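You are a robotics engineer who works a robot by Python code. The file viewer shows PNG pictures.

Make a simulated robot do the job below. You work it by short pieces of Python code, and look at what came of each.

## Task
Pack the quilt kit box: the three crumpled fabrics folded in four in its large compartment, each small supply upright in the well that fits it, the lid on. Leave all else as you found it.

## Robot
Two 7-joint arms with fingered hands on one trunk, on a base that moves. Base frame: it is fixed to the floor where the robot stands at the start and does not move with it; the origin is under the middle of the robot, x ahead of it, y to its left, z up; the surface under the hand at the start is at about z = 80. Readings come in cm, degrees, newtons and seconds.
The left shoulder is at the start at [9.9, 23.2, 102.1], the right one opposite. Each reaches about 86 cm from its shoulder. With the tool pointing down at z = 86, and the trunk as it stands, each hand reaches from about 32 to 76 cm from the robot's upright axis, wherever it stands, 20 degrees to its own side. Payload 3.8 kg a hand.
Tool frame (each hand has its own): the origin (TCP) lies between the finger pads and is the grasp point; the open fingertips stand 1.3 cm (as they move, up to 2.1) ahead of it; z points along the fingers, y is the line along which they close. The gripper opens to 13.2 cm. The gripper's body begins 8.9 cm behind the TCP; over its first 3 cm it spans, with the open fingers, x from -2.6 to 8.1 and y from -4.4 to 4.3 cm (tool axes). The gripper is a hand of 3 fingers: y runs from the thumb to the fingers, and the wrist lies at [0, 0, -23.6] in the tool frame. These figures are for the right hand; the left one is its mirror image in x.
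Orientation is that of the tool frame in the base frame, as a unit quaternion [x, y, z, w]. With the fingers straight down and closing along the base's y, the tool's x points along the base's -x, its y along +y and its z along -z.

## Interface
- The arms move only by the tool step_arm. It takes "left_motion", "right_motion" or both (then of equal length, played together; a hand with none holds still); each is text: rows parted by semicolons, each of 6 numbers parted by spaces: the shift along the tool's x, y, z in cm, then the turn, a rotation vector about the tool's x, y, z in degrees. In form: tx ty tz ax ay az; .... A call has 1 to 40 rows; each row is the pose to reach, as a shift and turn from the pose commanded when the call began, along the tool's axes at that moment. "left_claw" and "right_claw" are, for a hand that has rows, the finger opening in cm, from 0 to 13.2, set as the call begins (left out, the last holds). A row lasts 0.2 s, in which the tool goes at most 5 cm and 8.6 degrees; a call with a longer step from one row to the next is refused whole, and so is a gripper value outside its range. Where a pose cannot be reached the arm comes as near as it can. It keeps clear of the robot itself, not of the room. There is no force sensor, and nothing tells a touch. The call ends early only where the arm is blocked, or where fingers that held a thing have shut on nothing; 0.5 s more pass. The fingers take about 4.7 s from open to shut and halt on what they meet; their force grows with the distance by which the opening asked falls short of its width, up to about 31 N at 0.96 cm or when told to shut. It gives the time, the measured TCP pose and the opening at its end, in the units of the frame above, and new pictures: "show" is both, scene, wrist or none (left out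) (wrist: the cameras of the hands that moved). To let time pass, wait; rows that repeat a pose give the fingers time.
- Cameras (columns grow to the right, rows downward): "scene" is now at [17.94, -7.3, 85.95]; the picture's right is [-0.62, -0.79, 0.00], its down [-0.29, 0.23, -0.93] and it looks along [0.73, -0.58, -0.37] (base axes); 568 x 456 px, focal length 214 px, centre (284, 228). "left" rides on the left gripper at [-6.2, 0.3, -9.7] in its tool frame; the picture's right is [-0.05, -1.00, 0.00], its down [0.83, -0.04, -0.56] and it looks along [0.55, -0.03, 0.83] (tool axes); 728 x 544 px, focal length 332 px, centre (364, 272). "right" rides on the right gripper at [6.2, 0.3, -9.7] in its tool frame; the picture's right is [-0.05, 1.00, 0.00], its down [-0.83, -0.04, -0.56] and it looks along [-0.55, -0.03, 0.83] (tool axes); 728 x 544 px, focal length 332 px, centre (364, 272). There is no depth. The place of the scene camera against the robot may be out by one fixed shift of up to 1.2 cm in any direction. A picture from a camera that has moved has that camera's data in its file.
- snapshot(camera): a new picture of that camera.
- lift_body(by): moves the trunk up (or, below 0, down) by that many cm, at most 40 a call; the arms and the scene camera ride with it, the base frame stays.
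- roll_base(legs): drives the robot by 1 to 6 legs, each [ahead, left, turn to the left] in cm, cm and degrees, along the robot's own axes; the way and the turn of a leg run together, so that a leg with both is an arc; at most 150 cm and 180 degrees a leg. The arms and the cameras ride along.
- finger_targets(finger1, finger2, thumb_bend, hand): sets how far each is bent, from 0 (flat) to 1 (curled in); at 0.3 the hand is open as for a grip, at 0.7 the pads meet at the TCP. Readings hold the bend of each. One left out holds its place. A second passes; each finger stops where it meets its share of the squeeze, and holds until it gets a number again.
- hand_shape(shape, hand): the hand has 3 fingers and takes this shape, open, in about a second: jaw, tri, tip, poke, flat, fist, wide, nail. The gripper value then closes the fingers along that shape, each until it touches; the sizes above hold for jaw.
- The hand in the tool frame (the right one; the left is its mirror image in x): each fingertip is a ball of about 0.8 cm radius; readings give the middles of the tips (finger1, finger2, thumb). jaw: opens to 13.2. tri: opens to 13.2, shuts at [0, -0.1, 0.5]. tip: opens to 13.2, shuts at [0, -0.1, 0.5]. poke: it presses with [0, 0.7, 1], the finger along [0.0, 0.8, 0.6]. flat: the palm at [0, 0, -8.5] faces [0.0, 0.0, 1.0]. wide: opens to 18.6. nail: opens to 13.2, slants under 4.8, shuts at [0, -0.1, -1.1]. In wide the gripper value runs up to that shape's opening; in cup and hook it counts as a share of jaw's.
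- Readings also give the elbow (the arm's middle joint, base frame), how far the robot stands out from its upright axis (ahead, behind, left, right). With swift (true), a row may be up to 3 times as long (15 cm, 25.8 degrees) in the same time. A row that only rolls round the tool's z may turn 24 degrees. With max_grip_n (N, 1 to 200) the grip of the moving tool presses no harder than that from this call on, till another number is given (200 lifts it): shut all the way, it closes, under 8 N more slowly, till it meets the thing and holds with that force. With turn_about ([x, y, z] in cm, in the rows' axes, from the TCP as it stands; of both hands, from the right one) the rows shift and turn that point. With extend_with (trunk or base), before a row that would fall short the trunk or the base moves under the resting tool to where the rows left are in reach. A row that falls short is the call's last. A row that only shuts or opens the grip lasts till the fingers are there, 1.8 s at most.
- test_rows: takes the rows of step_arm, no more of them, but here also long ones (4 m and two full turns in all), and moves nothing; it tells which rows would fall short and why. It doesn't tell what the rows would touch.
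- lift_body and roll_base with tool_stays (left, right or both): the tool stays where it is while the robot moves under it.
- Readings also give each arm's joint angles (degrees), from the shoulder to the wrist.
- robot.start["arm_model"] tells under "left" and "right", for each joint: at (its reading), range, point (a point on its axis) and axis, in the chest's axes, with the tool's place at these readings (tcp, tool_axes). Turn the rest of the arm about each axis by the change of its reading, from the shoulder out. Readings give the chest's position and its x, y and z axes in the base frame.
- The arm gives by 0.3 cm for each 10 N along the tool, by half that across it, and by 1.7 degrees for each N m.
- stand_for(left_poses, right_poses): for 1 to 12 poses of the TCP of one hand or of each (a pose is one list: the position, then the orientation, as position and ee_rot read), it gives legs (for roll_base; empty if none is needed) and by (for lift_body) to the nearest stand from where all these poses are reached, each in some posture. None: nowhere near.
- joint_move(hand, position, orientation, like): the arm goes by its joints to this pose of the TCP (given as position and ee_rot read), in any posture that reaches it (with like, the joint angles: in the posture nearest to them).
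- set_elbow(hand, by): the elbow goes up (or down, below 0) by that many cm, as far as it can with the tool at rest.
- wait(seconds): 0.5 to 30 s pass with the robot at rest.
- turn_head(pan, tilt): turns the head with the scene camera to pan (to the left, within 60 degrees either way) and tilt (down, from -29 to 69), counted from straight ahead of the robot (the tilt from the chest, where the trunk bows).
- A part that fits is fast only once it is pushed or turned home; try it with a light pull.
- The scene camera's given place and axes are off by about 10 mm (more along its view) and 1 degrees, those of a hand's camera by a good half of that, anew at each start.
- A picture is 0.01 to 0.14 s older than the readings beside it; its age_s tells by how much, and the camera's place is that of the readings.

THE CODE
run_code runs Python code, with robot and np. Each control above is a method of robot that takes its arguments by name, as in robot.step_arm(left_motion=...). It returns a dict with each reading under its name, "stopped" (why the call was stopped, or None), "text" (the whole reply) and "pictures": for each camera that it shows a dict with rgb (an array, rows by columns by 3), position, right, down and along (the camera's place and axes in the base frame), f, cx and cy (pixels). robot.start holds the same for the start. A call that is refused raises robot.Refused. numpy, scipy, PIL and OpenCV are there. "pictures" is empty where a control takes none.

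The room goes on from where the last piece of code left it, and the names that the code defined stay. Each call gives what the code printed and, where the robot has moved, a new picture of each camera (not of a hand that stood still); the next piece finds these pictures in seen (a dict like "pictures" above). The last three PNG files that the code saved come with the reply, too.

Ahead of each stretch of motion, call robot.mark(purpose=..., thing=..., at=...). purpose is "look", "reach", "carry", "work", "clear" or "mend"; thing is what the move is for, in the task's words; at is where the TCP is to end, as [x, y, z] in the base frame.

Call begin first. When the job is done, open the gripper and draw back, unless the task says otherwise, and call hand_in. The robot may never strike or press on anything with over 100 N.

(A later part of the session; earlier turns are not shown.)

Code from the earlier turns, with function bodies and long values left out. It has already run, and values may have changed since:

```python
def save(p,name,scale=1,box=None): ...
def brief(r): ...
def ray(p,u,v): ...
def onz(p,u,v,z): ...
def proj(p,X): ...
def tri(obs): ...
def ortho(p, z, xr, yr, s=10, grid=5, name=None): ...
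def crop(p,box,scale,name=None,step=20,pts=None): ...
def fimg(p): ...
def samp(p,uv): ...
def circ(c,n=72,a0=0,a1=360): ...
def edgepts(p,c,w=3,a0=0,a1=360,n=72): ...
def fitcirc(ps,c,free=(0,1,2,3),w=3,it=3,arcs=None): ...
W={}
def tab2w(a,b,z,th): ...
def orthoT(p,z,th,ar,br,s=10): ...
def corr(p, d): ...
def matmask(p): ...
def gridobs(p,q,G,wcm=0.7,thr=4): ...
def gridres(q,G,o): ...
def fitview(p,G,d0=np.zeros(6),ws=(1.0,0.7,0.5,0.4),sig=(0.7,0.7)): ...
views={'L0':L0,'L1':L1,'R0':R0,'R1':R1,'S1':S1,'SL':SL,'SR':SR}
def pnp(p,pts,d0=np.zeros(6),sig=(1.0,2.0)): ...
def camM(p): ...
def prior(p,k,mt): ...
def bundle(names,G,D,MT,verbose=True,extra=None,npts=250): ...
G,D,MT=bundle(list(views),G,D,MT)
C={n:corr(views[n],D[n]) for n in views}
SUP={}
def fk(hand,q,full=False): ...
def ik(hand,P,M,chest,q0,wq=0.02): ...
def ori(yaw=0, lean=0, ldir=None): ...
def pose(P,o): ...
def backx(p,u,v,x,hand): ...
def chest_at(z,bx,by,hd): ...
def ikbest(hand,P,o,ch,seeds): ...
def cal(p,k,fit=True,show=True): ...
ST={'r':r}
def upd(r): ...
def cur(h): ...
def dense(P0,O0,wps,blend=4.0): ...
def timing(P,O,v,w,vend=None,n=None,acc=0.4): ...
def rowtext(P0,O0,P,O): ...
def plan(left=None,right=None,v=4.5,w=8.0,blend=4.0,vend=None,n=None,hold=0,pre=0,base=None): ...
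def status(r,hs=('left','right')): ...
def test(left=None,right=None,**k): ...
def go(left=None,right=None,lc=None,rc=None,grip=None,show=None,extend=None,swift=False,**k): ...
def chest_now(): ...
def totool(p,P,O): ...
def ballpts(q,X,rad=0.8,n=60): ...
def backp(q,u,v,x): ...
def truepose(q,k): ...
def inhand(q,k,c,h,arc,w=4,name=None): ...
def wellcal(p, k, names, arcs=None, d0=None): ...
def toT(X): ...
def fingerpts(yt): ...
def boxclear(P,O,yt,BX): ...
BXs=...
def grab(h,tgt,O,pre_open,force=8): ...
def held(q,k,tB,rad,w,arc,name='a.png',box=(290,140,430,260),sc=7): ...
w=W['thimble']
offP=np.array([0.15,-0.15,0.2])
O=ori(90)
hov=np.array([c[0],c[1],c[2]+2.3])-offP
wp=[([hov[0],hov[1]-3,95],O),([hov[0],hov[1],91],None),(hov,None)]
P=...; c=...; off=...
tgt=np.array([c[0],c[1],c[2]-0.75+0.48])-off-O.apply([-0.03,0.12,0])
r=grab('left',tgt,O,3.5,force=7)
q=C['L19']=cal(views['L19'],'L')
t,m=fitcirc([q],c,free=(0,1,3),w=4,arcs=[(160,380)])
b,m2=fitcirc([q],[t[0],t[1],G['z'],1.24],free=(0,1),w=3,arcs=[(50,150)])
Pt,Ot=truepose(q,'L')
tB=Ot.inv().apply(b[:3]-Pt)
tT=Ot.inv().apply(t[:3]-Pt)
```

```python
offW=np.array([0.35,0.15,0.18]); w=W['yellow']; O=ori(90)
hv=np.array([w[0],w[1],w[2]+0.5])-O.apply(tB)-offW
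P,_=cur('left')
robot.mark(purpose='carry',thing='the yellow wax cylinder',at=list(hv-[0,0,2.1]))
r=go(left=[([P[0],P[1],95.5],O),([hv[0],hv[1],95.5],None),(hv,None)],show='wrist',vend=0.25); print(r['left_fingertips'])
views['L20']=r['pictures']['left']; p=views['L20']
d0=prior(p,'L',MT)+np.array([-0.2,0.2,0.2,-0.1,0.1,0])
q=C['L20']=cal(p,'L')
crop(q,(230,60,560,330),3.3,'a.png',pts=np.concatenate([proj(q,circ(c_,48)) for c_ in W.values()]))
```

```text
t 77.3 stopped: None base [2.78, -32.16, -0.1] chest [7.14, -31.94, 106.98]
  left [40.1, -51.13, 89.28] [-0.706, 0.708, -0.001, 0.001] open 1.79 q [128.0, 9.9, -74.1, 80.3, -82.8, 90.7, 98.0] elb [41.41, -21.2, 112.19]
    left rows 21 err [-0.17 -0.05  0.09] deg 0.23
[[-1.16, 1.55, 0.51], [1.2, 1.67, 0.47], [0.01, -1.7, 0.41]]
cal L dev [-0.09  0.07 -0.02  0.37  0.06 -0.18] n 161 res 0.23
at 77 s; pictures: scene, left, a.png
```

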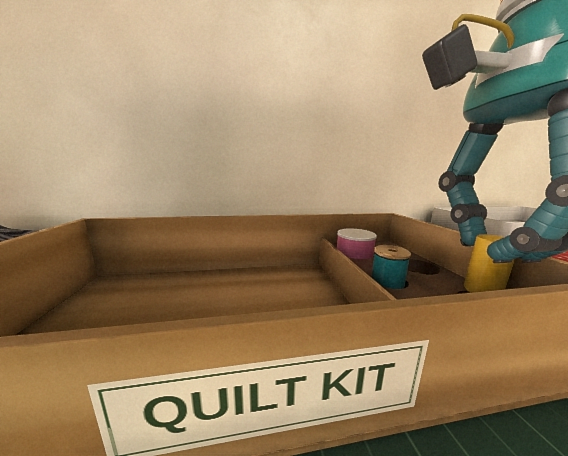

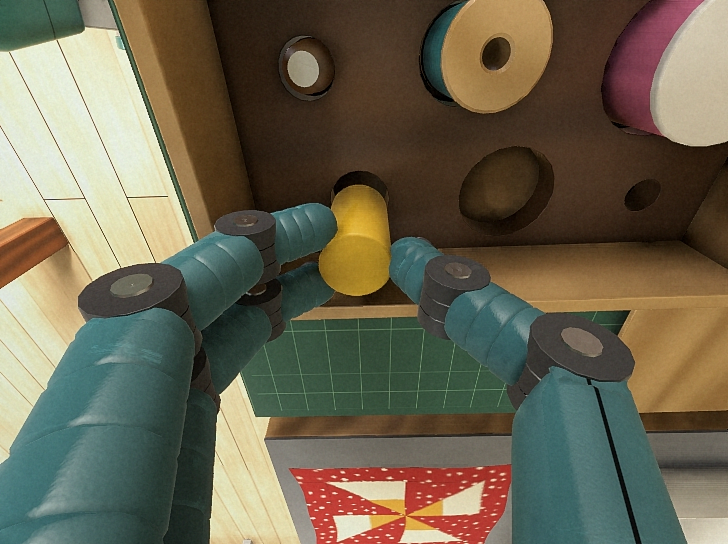

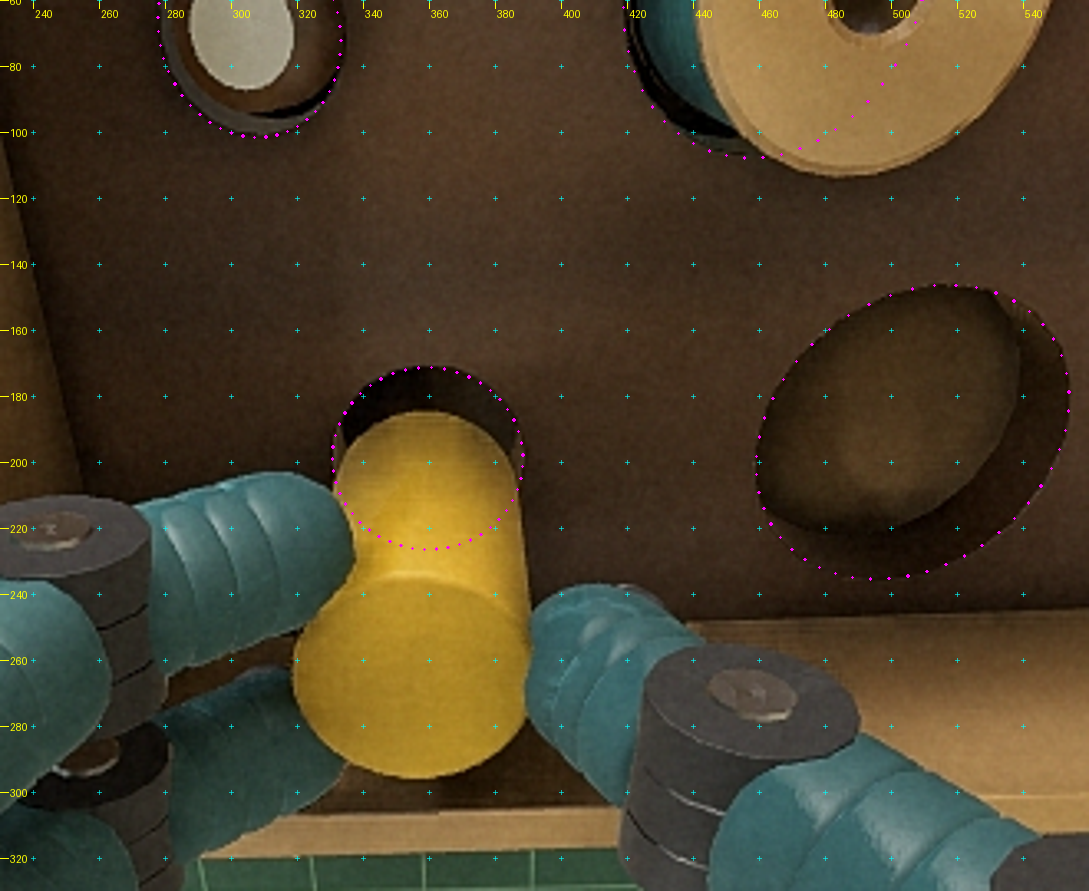

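```python
q=C['L20']=wellcal(p,'L',['pins','blue','thimble','yellow'],arcs={'yellow':(20,160)})
Bw,b,ww=held(q,'L',tB,1.24,w,(40,140))
d=w[:2]-b[:2]; dz=82.87-Bw[2]; print(d,dz)
Pt,Ot=truepose(q,'L'); print('clear',boxclear(Pt+[d[0],d[1],dz],Ot,1.7,BXs['yellow']),boxclear(Pt+[d[0],d[1],dz],Ot,2.2,BXs['yellow']))
P,O=cur('left')
if np.abs(d).max()<0.45:
    r=go(left=[(P+[d[0],d[1],-0.15],O),(P+[d[0],d[1],dz],None)],v=0.6,blend=0.05,show='wrist'); print(r['left_fingertips'])
    views['L21']=r['pictures']['left']; crop(views['L21'],(270,140,450,320),5,'b.png')
```

```text
wellcal dev [-0.01  0.15 -0.14  0.33  0.11 -0.17] 161
rigid [ 40.43 -51.01  85.12] fit [ 40.49 -51.09  85.12   1.24] 0.23 well [ 40.52 -50.8   84.44   1.35] wellfit [ 40.51 -50.8   84.44   1.35] 0.22 off [ 0.43 -0.01  0.27]
[0.03 0.29] -2.2527979178040454
clear 0.5749588567720885 0.3280754171002631
t 78.8 stopped: None base [2.78, -32.16, -0.1] chest [7.14, -31.94, 106.98]
  left [40.19, -50.78, 87.03] [-0.706, 0.708, -0.001, 0.001] open 1.79 q [125.9, 10.0, -75.8, 81.5, -84.5, 88.9, 98.4] elb [41.72, -20.88, 110.99]
    left rows 6 err [0.06 0.06 0.  ] deg 0.0
[[-1.16, 1.55, 0.51], [1.2, 1.67, 0.47], [0.01, -1.7, 0.41]]
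at 79 s; pictures: scene, left, a.png, b.png
```

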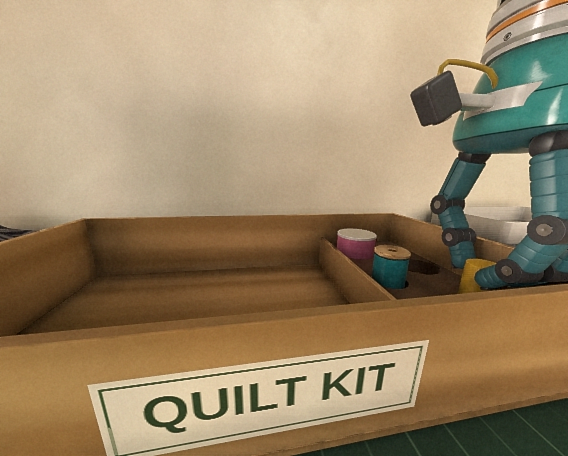

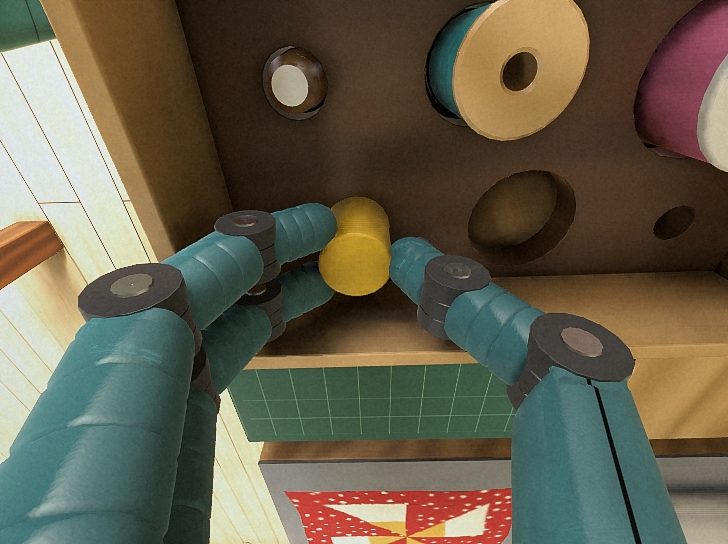

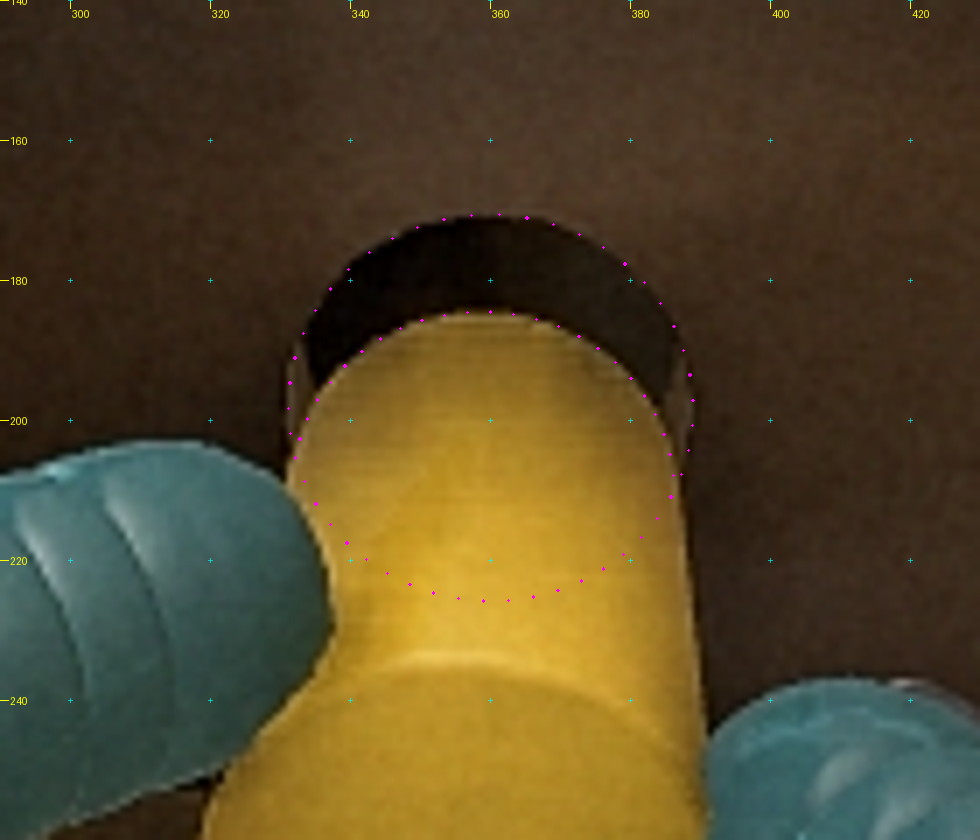

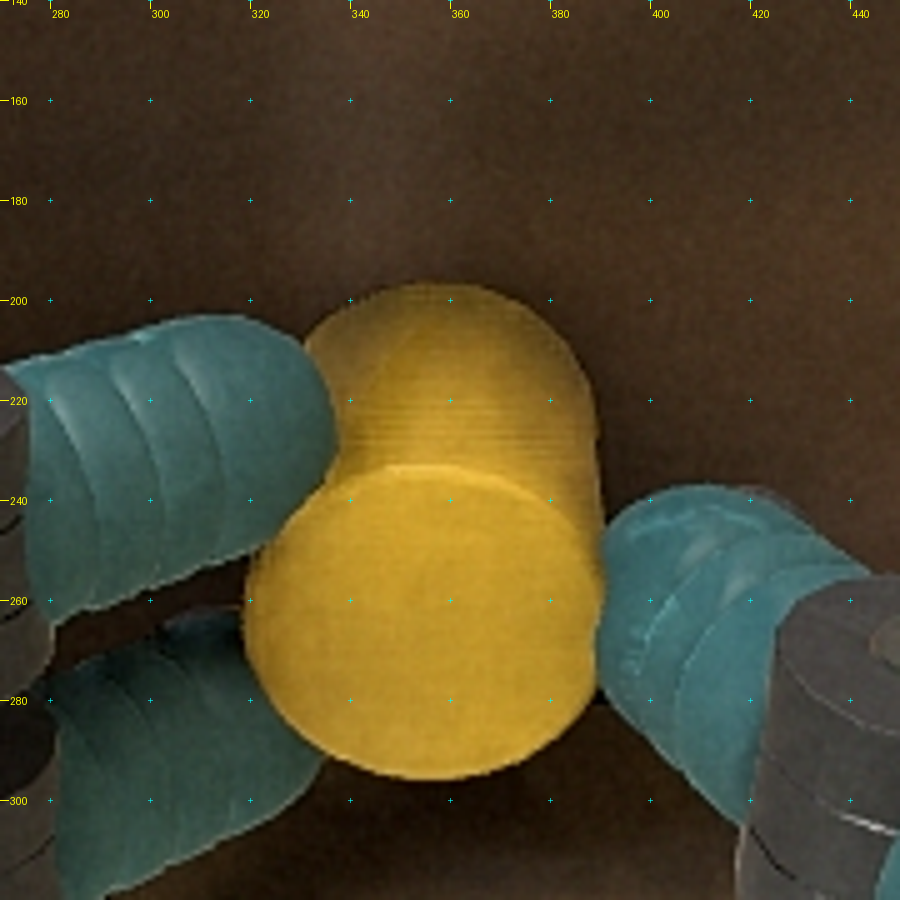

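```python
def objclear(P,O,yt):
    s=fingerpts(yt); X=P+O.apply(s[:,:3]); out=9
    for c_,zt in [(W['ribbon'],86.85),(W['spool'],87.5)]:
        dl=np.maximum(np.hypot(X[:,0]-c_[0],X[:,1]-c_[1])-c_[3],0); out=min(out,(np.hypot(dl,np.maximum(X[:,2]-zt,0))-s[:,3]).min())
    return min(out,(X[:,2]-84.44-s[:,3]).min())
for lean in (0,12,18,24):
    out=[]
    for y in (55,65,75,85,94,100):
        O=ori(y,lean,y-90); best=None
        for zb in np.arange(82.85,86,0.1):
            # thumb ball centre 0.45 under the tube's top (tube 4.5 high)
            Pc=np.array([*W['blue'][:2],zb+4.5-0.45-1.3*np.tan(np.radians(lean))]); P=Pc-O.apply([0,0.3,0.42])
            if boxclear(P,O,1.35,BXs['blue'])>0.1 and objclear(P,O,1.35)>0.1: best=zb;break
        out.append(f'{y}:{best:.2f}' if best else f'{y}:-')
    print(lean,out)
for y,l in [(80,18),(85,20)]:
    O=ori(y,l,y-90)
    for nm,Pp in [('pick',[*SUP['blue'][:2],84.5]),('put',[*W['blue'][:2],87])]:
        q_,e,pts=ikbest('left',Pp,O,chest_now(),[ST['r']['left_joint angles'],[85.3,111.3,-66,102.4,-74.3,78.9,14.1]]); print(nm,q_.round(),round(e,2),pts[3].round())
crop(views['L14'],(590,240,728,380),6,'a.png')
```

```text
0 ['55:84.25', '65:84.35', '75:84.55', '85:84.65', '94:84.65', '100:84.65']
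12 ['55:83.55', '65:83.75', '75:84.05', '85:84.15', '94:84.25', '100:84.25']
18 ['55:83.95', '65:83.85', '75:83.65', '85:83.85', '94:83.85', '100:84.75']
24 ['55:84.25', '65:84.15', '75:83.85', '85:83.35', '94:83.35', '100:85.25']
pick [ 92. 128. -96.  95. -56.  49. -33.] 0.0 [  8.  22. 118.]
put [127.  14. -83.  74. -98.  80.  80.] 0.0 [ 42. -19. 112.]
pick [ 93. 129. -97.  98. -58.  46. -27.] 0.0 [  7.  22. 119.]
put [128.  13. -84.  75. -99.  81.  86.] 0.0 [ 42. -20. 112.]
at 79 s; pictures: a.png
```

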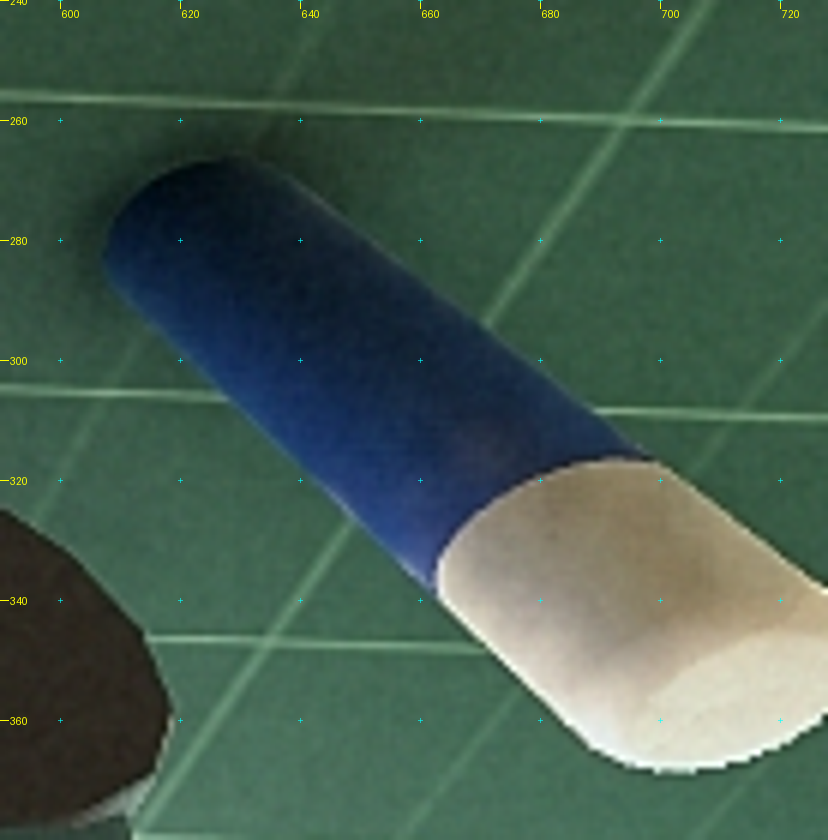

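```python
for lean in (10,12,14,16):
    out=[]
    for y in (50,54,58,62,66,70):
        O=ori(y,lean,y-90); best=None
        for zb in np.arange(82.85,86,0.05):
            Pc=np.array([*W['blue'][:2],zb+4.5-0.45-1.3*np.tan(np.radians(lean))]); P=Pc-O.apply([0,0.3,0.42])
            if boxclear(P,O,1.35,BXs['blue'])>0.1 and objclear(P,O,1.35)>0.1: best=zb;break
        out.append(f'{y}:{best:.2f}' if best else f'{y}:-')
    print(lean,out)
OB=ori(57,12,57-90)
c=SUP['blue']=fitcirc([C['L1'],C['L2'],C['S1'],C['SL'],C['L13']],SUP['blue'],w=2)[0]; print(c)
offP=np.array([0.2,-0.25,0.2])
Pc=np.array([c[0],c[1],c[2]-0.5-1.3*np.tan(np.radians(12))]); Pg=Pc-OB.apply([0,0.28,0.42])-offP; hov=Pg+[0,0,2.8]
P,O=cur('left')
wp=[([P[0],P[1],95],O),([hov[0],hov[1]-4,95],OB),([hov[0],hov[1],91],None),(hov,None)]
t=test(left=wp+[(Pg,None)],blend=5)
if t['text'].startswith('every'):
    robot.mark(purpose='clear',thing='the yellow wax cylinder',at=[P[0],P[1],95])
    r=go(left=[([P[0],P[1],P[2]+0.01],O)],lc=2.7,n=1)
    robot.mark(purpose='reach',thing='the blue needle tube',at=list(Pg))
    r=go(left=wp,show='wrist',blend=5)
    views['L22']=r['pictures']['left']; q=C['L22']=cal(views['L22'],'L'); D['L22']=q['_d']
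    Pt,Ot=truepose(q,'L'); P,O_=cur('left'); off=Pt-P; print('off',off)
    crop(q,(290,150,420,280),7,'a.png',pts=np.concatenate([proj(q,circ(c,36)),proj(q,circ([c[0],c[1],G['z'],0.6],36))]))
```

```text
10 ['50:84.00', '54:83.75', '58:83.60', '62:83.75', '66:83.90', '70:84.05']
12 ['50:83.90', '54:83.65', '58:83.50', '62:83.65', '66:83.80', '70:83.90']
14 ['50:83.80', '54:83.65', '58:83.65', '62:83.60', '66:83.65', '70:83.80']
16 ['50:83.80', '54:83.80', '58:83.75', '62:83.70', '66:83.65', '70:83.65']
[40.86 31.03 84.93  0.63]
23 rows: every row is in reach
left fingertips at the last pose, as now bent (base frame): [[40.1, 33.0, 83.5], [38.8, 30.9, 83.5], [42.1, 30.2, 84.3]]
t 80.0 stopped: None base [2.78, -32.16, -0.1] chest [7.14, -31.94, 106.98]
  left [40.19, -50.77, 87.06] [-0.706, 0.708, -0.001, 0.001] open 2.57 q [125.9, 10.0, -75.8, 81.6, -84.5, 88.9, 98.4] elb [41.72, -20.88, 110.99]
    left rows 1 err [0.   0.01 0.02] deg 0.0
t 85.0 stopped: None base [2.78, -32.16, -0.1] chest [7.15, -31.94, 106.91]
  left [40.67, 31.23, 87.09] [-0.477, 0.873, -0.092, 0.049] open 2.61 q [93.8, 124.1, -90.4, 87.1, -56.0, 65.7, -55.0] elb [10.12, 22.1, 117.8]
    left rows 23 err [-0.14  0.05 -0.13] deg 0.32
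cal L dev [-0.08  0.26  0.17  0.28  0.13  0.04] n 1021 res 0.36
off [ 0.24 -0.39  0.2 ]
at 85 s; pictures: scene, left, a.png
```

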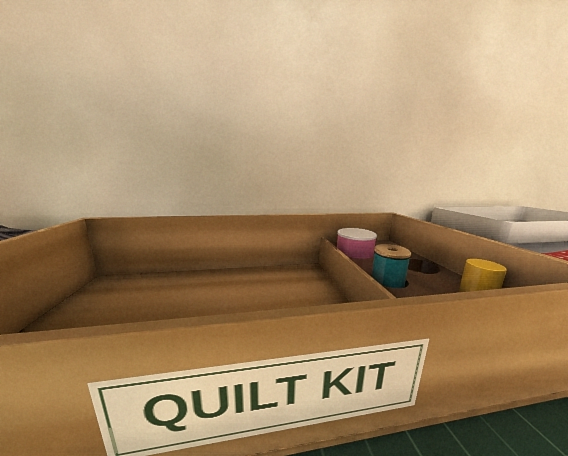

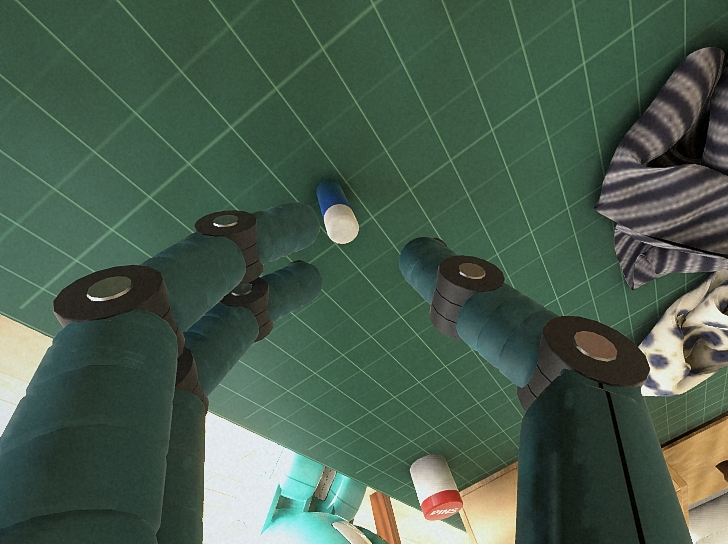

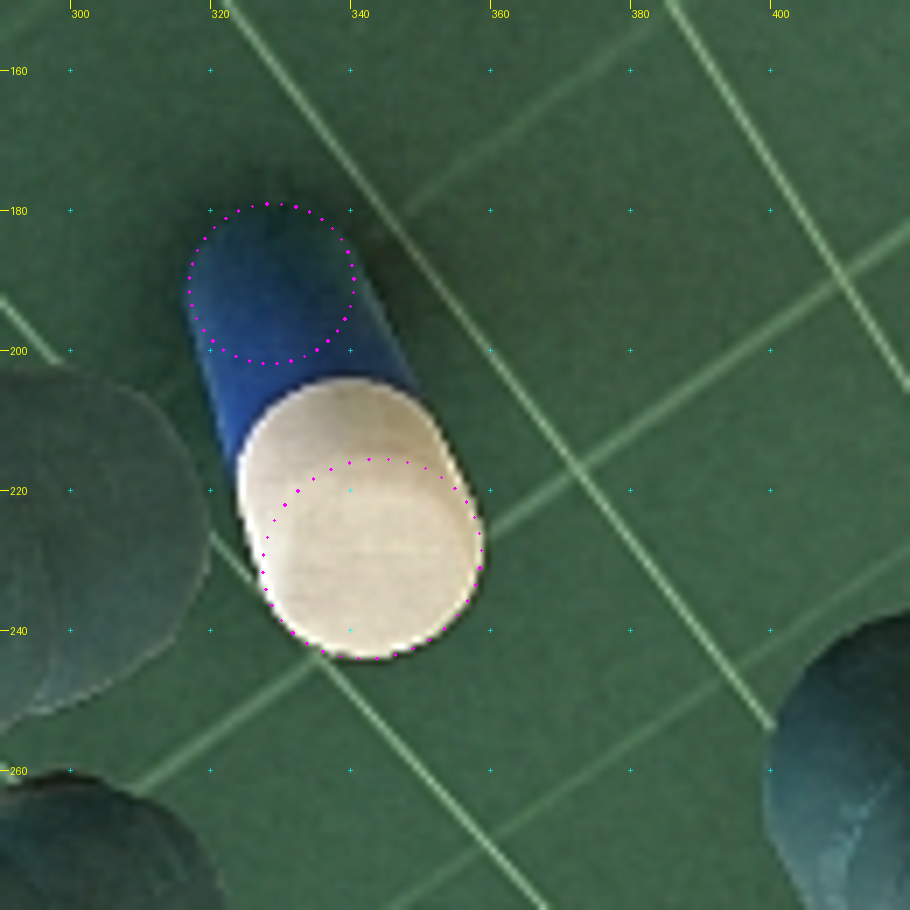

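```python
c=SUP['blue']=np.array([40.86,31.03,84.95,0.63])
Pc=np.array([c[0],c[1],c[2]-0.55-1.3*np.tan(np.radians(12))]); Pg=Pc-OB.apply([0,0.28,0.42])-off
r=go(left=[(Pg,OB)],lc=2.1,v=2.0,show='wrist'); print(r['left_fingertips'])
views['L23']=r['pictures']['left']; q=C['L23']=cal(views['L23'],'L')
Pt,Ot=truepose(q,'L'); print('tube axis at grip height, in tool',Ot.inv().apply(Pc-Pt))
crop(q,(280,170,440,320),6,'a.png',pts=np.concatenate([proj(q,circ(c,36)),proj(q,circ([c[0],c[1],G['z'],0.6],36))]))
```

```text
t 86.1 stopped: None base [2.78, -32.16, -0.1] chest [7.15, -31.94, 106.91]
  left [40.78, 31.21, 84.41] [-0.473, 0.875, -0.092, 0.05] open 1.91 q [92.3, 122.5, -93.3, 87.2, -54.8, 61.1, -56.6] elb [10.89, 22.29, 117.5]
    left rows 3 err [ 0.01 -0.1   0.02] deg 0.21
[[-1.19, 1.83, 0.45], [1.15, 1.81, 0.55], [-0.01, -1.85, 0.38]]
cal L dev [-0.1   0.29  0.18  0.29  0.09  0.08] n 907 res 0.35
tube axis at grip height, in tool [-0.06  0.36  0.4 ]
at 86 s; pictures: scene, left, a.png
```

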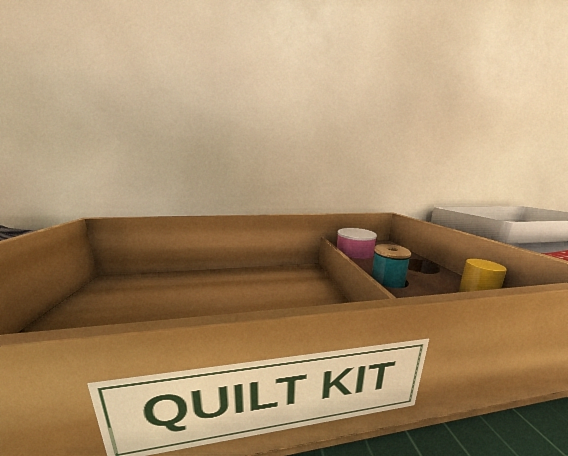

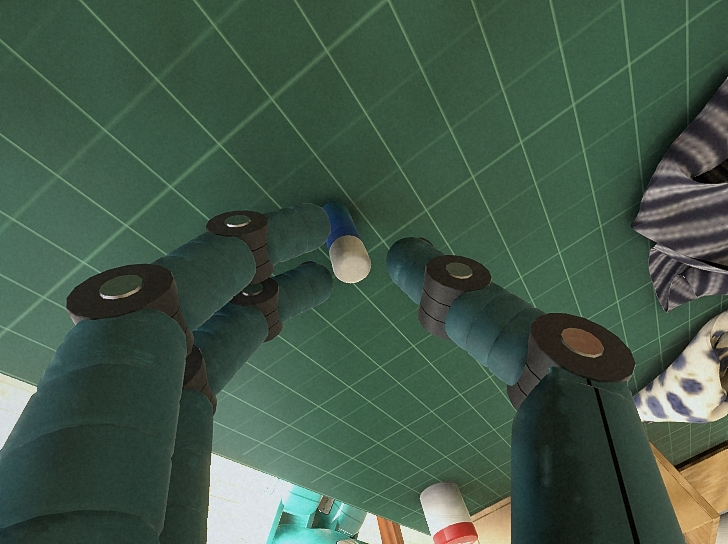

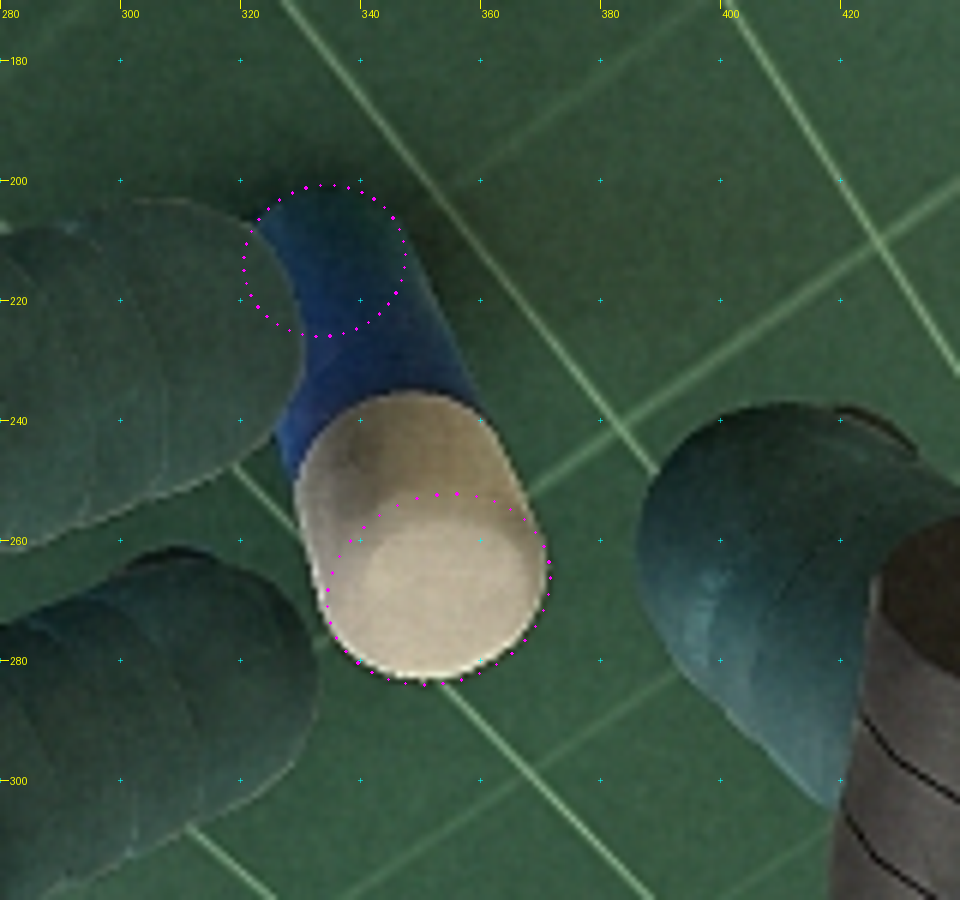

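```python
r=upd(robot.step_arm(left_motion='0 0 0 0 0 0',left_claw=0,max_grip_n=5,show='wrist')); status(r,['left']); print(r['left_fingertips'],r['left_bend'])
views['L24']=r['pictures']['left']; q=C['L24']=cal(views['L24'],'L')
crop(q,(280,170,440,320),6,'a.png',pts=np.concatenate([proj(q,circ(c,36)),proj(q,circ([c[0],c[1],G['z'],0.6],36))]))
```

```text
t 87.5 stopped: None base [2.78, -32.16, -0.1] chest [7.15, -31.94, 106.91]
  left [40.77, 31.22, 84.4] [-0.473, 0.875, -0.091, 0.05] open 0.16 q [92.2, 122.5, -93.3, 87.3, -54.8, 61.1, -56.6] elb [10.89, 22.29, 117.5]
[[-1.18, 0.75, 0.54], [1.25, 0.88, 0.57], [-0.03, -1.04, 0.36]] [0.7, 0.69, 0.69]
cal L dev [-0.08  0.26  0.17  0.31  0.11  0.07] n 831 res 0.35
at 88 s; pictures: scene, left, a.png
```

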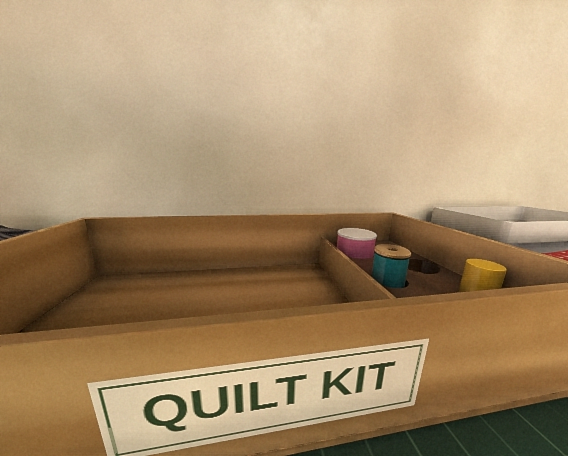

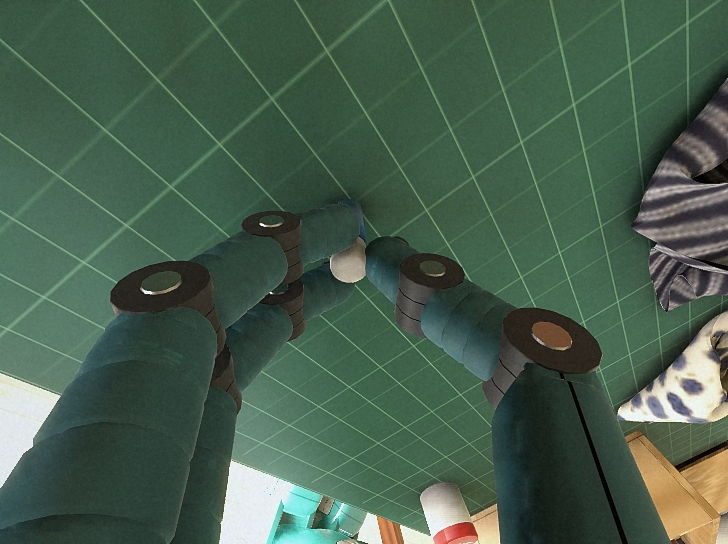

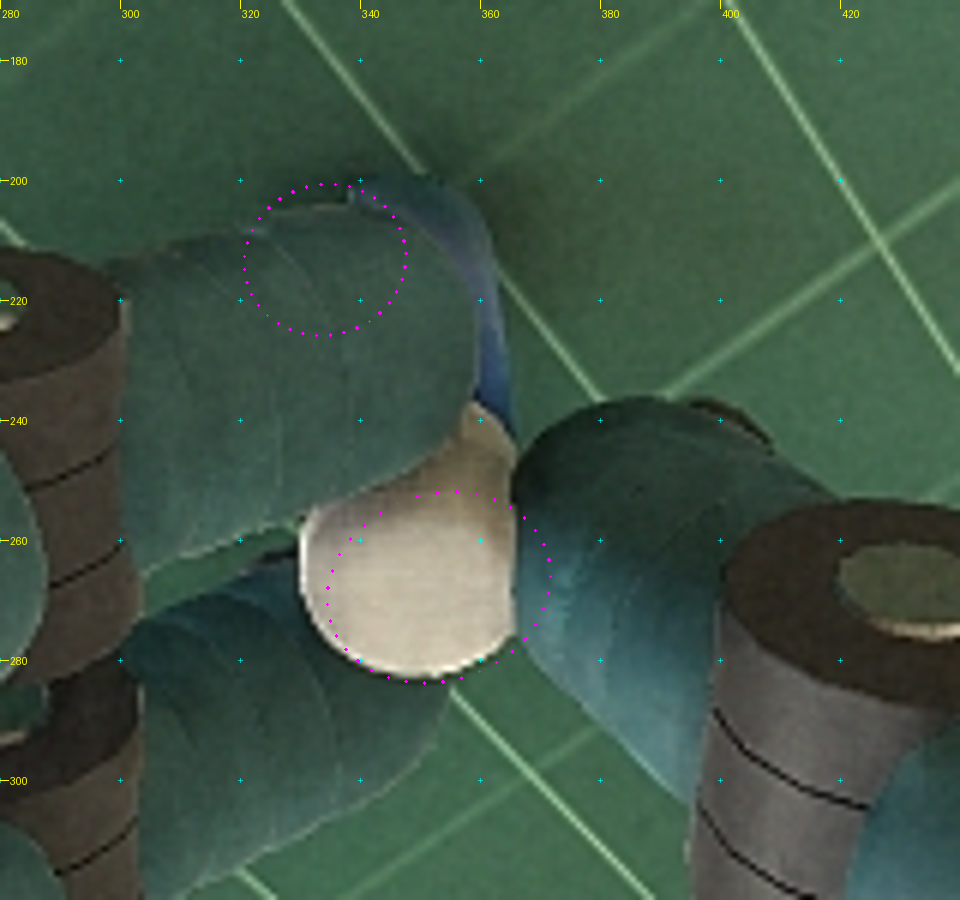

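```python
Pt,Ot=truepose(q,'L')
def circ3(c0,ax,rad,n=36):
    ax=ax/np.linalg.norm(ax); e1=np.cross(ax,[1,0,0.]);e1/=np.linalg.norm(e1);e2=np.cross(ax,e1);t=np.linspace(0,2*np.pi,n,endpoint=False)
    return c0+rad*(np.outer(np.cos(t),e1)+np.outer(np.sin(t),e2))
Tw=onz(q,348.3,266.3,84.9); Bw=onz(q,348,211.3,80.5); print(Tw,Bw,np.linalg.norm(Tw-Bw),np.degrees(np.arccos((Tw-Bw)[2]/np.linalg.norm(Tw-Bw))))
tT=Ot.inv().apply(Tw-Pt); tB=Ot.inv().apply(Bw-Pt); print(tT,tB)
crop(q,(280,170,440,320),6,'a.png',pts=np.concatenate([proj(q,circ3(Tw,Tw-Bw,.63)),proj(q,circ3(Bw,Tw-Bw,.6))]))
w=W['blue']
for y in (57,62,68,75,85):
  for l in (8,10,12):
    O=ori(y,l,y-90); ax=O.apply(tB-tT); ax/=np.linalg.norm(ax); out=[]
    for dep in (0.4,0.7,1.0,1.3):
        Bq=np.array([w[0],w[1],84.44-dep])+np.array([ax[0],ax[1],0])*dep/2; Pq=Bq-O.apply(tB)
        out.append((round(boxclear(Pq,O,1.4,BXs['blue']),2),round(objclear(Pq,O,1.4),2)))
    print(y,l,out)
```

```text
[40.76 31.18 84.9 ] [41.42 30.79 80.5 ] 4.466631115989869 9.90894679384459
[-0.14  0.35 -0.39] [-0.18  0.54  4.07]
57 8 [(np.float64(0.17), np.float64(0.44)), (np.float64(0.03), np.float64(0.23)), (np.float64(-0.1), np.float64(0.04)), (np.float64(-0.26), np.float64(-0.16))]
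57 10 [(np.float64(0.3), np.float64(0.34)), (np.float64(0.17), np.float64(0.13)), (np.float64(0.02), np.float64(-0.07)), (np.float64(-0.12), np.float64(-0.26))]
57 12 [(np.float64(0.42), np.float64(0.24)), (np.float64(0.3), np.float64(0.03)), (np.float64(0.15), np.float64(-0.18)), (np.float64(0.03), np.float64(-0.36))]
62 8 [(np.float64(0.31), np.float64(0.48)), (np.float64(0.13), np.float64(0.28)), (np.float64(-0.05), np.float64(0.11)), (np.float64(-0.23), np.float64(-0.07))]
62 10 [(np.float64(0.42), np.float64(0.39)), (np.float64(0.3), np.float64(0.19)), (np.float64(0.14), np.float64(0.01)), (np.float64(-0.05), np.float64(-0.16))]
62 12 [(np.float64(0.54), np.float64(0.29)), (np.float64(0.43), np.float64(0.1)), (np.float64(0.29), np.float64(-0.09)), (np.float64(0.13), np.float64(-0.24))]
68 8 [(np.float64(0.21), np.float64(0.54)), (np.float64(0.0), np.float64(0.36)), (np.float64(-0.15), np.float64(0.22)), (np.float64(-0.37), np.float64(0.06))]
68 10 [(np.float64(0.39), np.float64(0.46)), (np.float64(0.18), np.float64(0.28)), (np.float64(0.03), np.float64(0.14)), (np.float64(-0.18), np.float64(-0.01))]
68 12 [(np.float64(0.56), np.float64(0.39)), (np.float64(0.37), np.float64(0.21)), (np.float64(0.21), np.float64(0.06)), (np.float64(0.01), np.float64(-0.07))]
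75 8 [(np.float64(0.1), np.float64(0.62)), (np.float64(-0.11), np.float64(0.49)), (np.float64(-0.27), np.float64(0.36)), (np.float64(-0.49), np.float64(0.25))]
75 10 [(np.float64(0.28), np.float64(0.56)), (np.float64(0.08), np.float64(0.43)), (np.float64(-0.09), np.float64(0.32)), (np.float64(-0.3), np.float64(0.21))]
75 12 [(np.float64(0.46), np.float64(0.51)), (np.float64(0.26), np.float64(0.37)), (np.float64(0.1), np.float64(0.27)), (np.float64(-0.1), np.float64(0.17))]
85 8 [(np.float64(-0.01), np.float64(0.78)), (np.float64(-0.21), np.float64(0.68)), (np.float64(-0.4), np.float64(0.61)), (np.float64(-0.58), np.float64(0.57))]
85 10 [(np.float64(0.18), np.float64(0.75)), (np.float64(-0.02), np.float64(0.66)), (np.float64(-0.21), np.float64(0.6)), (np.float64(-0.4), np.float64(0.56))]
85 12 [(np.float64(0.36), np.float64(0.72)), (np.float64(0.17), np.float64(0.64)), (np.float64(-0.01), np.float64(0.58)), (np.float64(-0.2), np.float64(0.56))]
at 88 s; pictures: a.png
```

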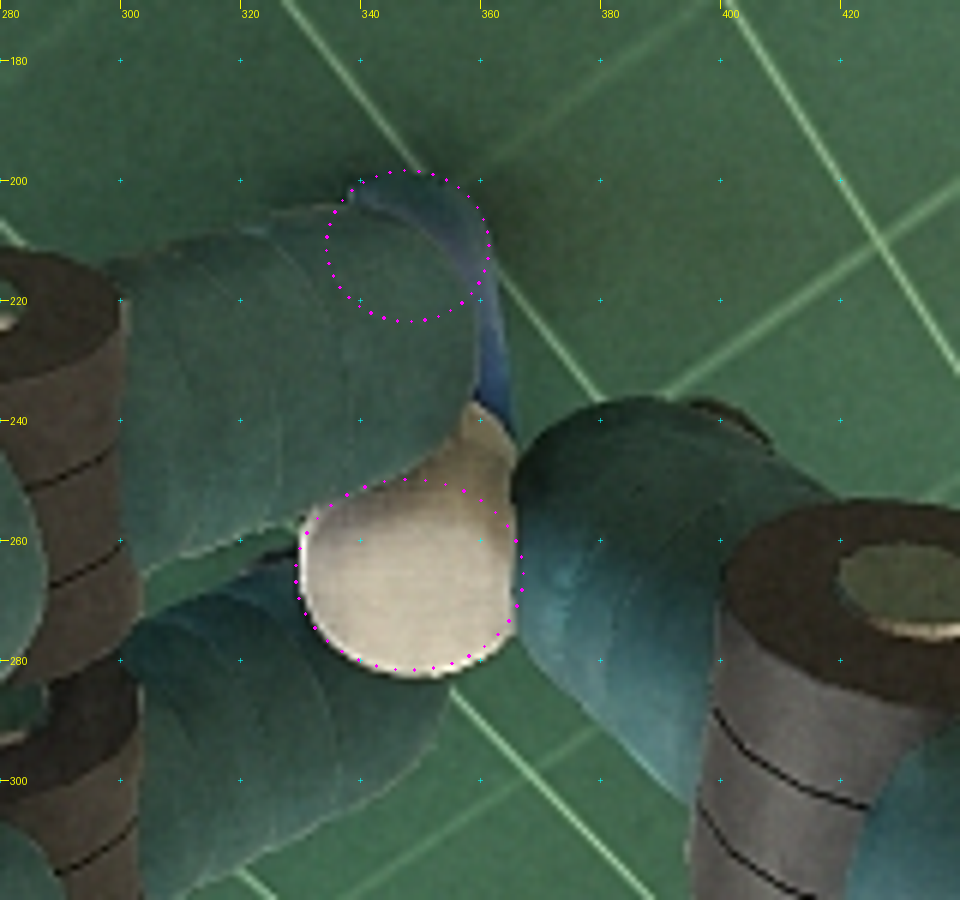

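```python
O=ori(69,11,69-90); ax=O.apply(tB-tT); ax/=np.linalg.norm(ax); offW=np.array([0.4,0.05,0.28])
hv=np.array([w[0],w[1],84.44])-ax*0.7-O.apply(tB)-offW
P,_=cur('left')
robot.mark(purpose='carry',thing='the blue needle tube',at=list(hv+ax*1.6))
r=go(left=[([P[0],P[1],95.5],None),([hv[0]-1,hv[1]+.5,95.5],O),(hv,None)],show='wrist',vend=0.25); print(r['left_fingertips'])
views['L25']=p=r['pictures']['left']; q=C['L25']=cal(p,'L'); S25=robot.snapshot(camera='scene')['pictures']['scene']
Pt,Ot=truepose(q,'L'); Bw=Pt+Ot.apply(tB); Tw=Pt+Ot.apply(tT); print(Bw,Tw,Pt-cur('left')[0])
crop(q,(280,160,440,310),6,'a.png',pts=np.concatenate([proj(q,circ3(Tw,Tw-Bw,.63)),proj(q,circ3(Bw,Tw-Bw,.6)),proj(q,circ(w))]))
crop(S25,(340,170,440,280),8,'b.png')
```

```text
t 92.8 stopped: None base [2.78, -32.16, -0.1] chest [7.15, -31.94, 106.92]
  left [52.83, -50.04, 89.15] [-0.565, 0.819, -0.08, 0.053] open 0.16 q [125.2, 13.2, -74.3, 69.5, -94.5, 86.7, 62.8] elb [42.3, -19.19, 111.1]
    left rows 24 err [0.01 0.07 0.2 ] deg 0.27
[[-1.18, 0.75, 0.54], [1.19, 0.91, 0.47], [-0.03, -1.04, 0.36]]
cal L dev [-0.07  0.03 -0.05  0.29 -0.15 -0.17] n 149 res 0.13
[ 53.49 -49.95  85.26] [ 52.86 -49.73  89.67] [0.37 0.03 0.21]
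at 93 s; pictures: scene, left, a.png, b.png
```

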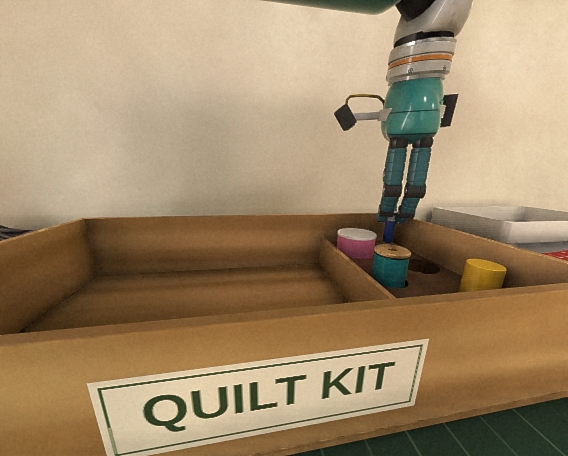

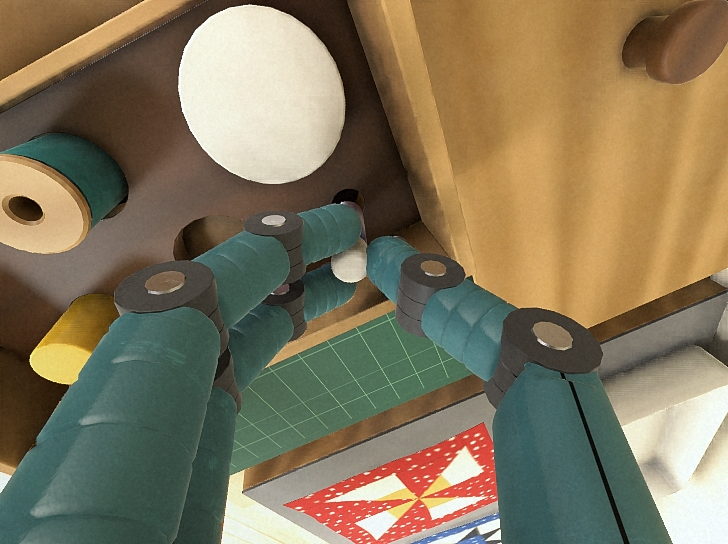

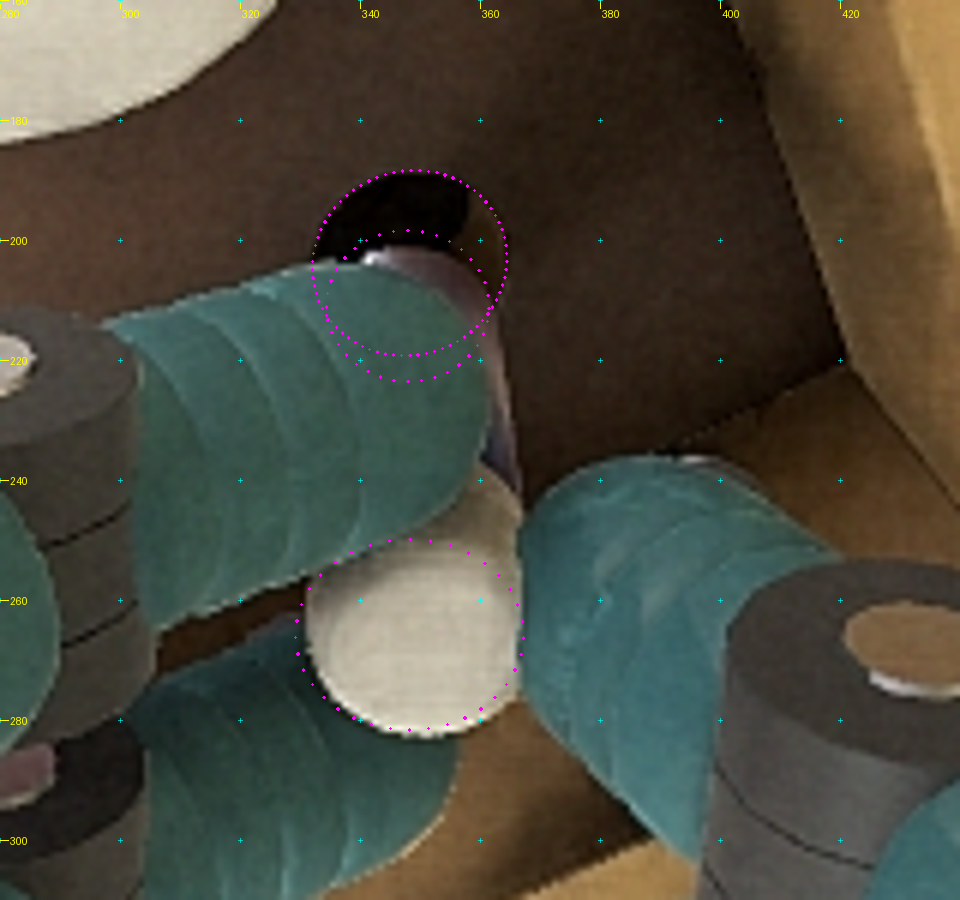

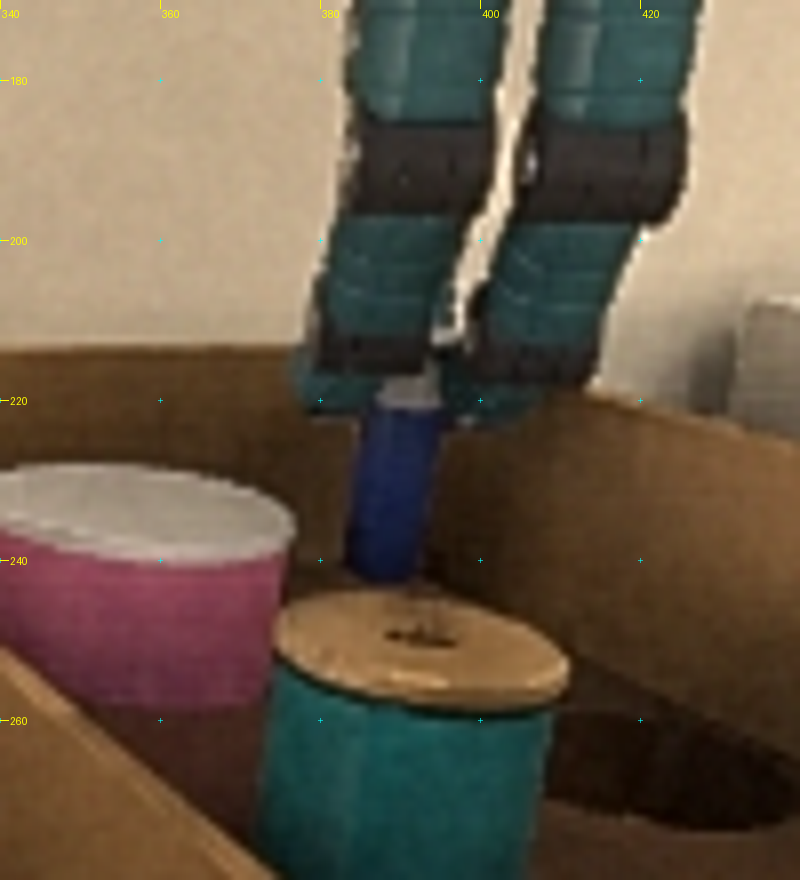

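```python
Bw=onz(q,347.8,213.8,85.26); Tw=onz(q,349.3,267,89.67); ax=(Bw-Tw)/np.linalg.norm(Bw-Tw); print(Bw,Tw,ax)
tT=Ot.inv().apply(Tw-Pt); tB=Ot.inv().apply(Bw-Pt)
E=np.array([w[0],w[1],84.44])-np.array([ax[0],ax[1],0])*0.3
B1=E-ax*0.45; B2=E+ax*0.9; print(B1-Bw,B2-Bw, boxclear(Pt+B2-Bw,Ot,1.4,BXs['blue']),objclear(Pt+B2-Bw,Ot,1.4))
P,O=cur('left')
r=go(left=[(P+B1-Bw,O),(P+B2-Bw,None)],v=0.45,blend=0.05,show='wrist'); print(r['left_fingertips'])
views['L26']=p=r['pictures']['left']; q=C['L26']=cal(p,'L'); Pt,Ot=truepose(q,'L'); Bw=Pt+Ot.apply(tB); Tw=Pt+Ot.apply(tT); print(Bw,Tw)
crop(q,(280,160,440,310),6,'a.png',pts=np.concatenate([proj(q,circ3(Tw,Tw-Bw,.63)),proj(q,circ(w))]))
crop(robot.snapshot(camera='scene')['pictures']['scene'],(340,170,440,280),8,'b.png')
```

```text
[ 53.44 -50.06  85.26] [ 52.88 -49.77  89.67] [ 0.13 -0.06 -0.99]
[ 0.09  0.1  -0.37] [ 0.26  0.01 -1.71] 0.07801739763462612 0.08505945898215772
t 94.3 stopped: None base [2.78, -32.16, -0.1] chest [7.15, -31.93, 106.91]
  left [53.07, -50.02, 87.43] [-0.565, 0.819, -0.08, 0.053] open 0.16 q [123.7, 12.8, -75.3, 69.4, -95.6, 85.3, 62.8] elb [42.39, -19.21, 110.11]
    left rows 6 err [-0.02  0.01 -0.01] deg 0.0
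[[-1.18, 0.75, 0.54], [1.19, 0.91, 0.47], [-0.03, -1.04, 0.36]]
cal L dev [ 0.02  0.04 -0.06  0.3  -0.09 -0.29] n 133 res 0.13
[ 53.66 -49.97  83.65] [ 53.09 -49.7   88.06]
at 94 s; pictures: scene, left, a.png, b.png
```

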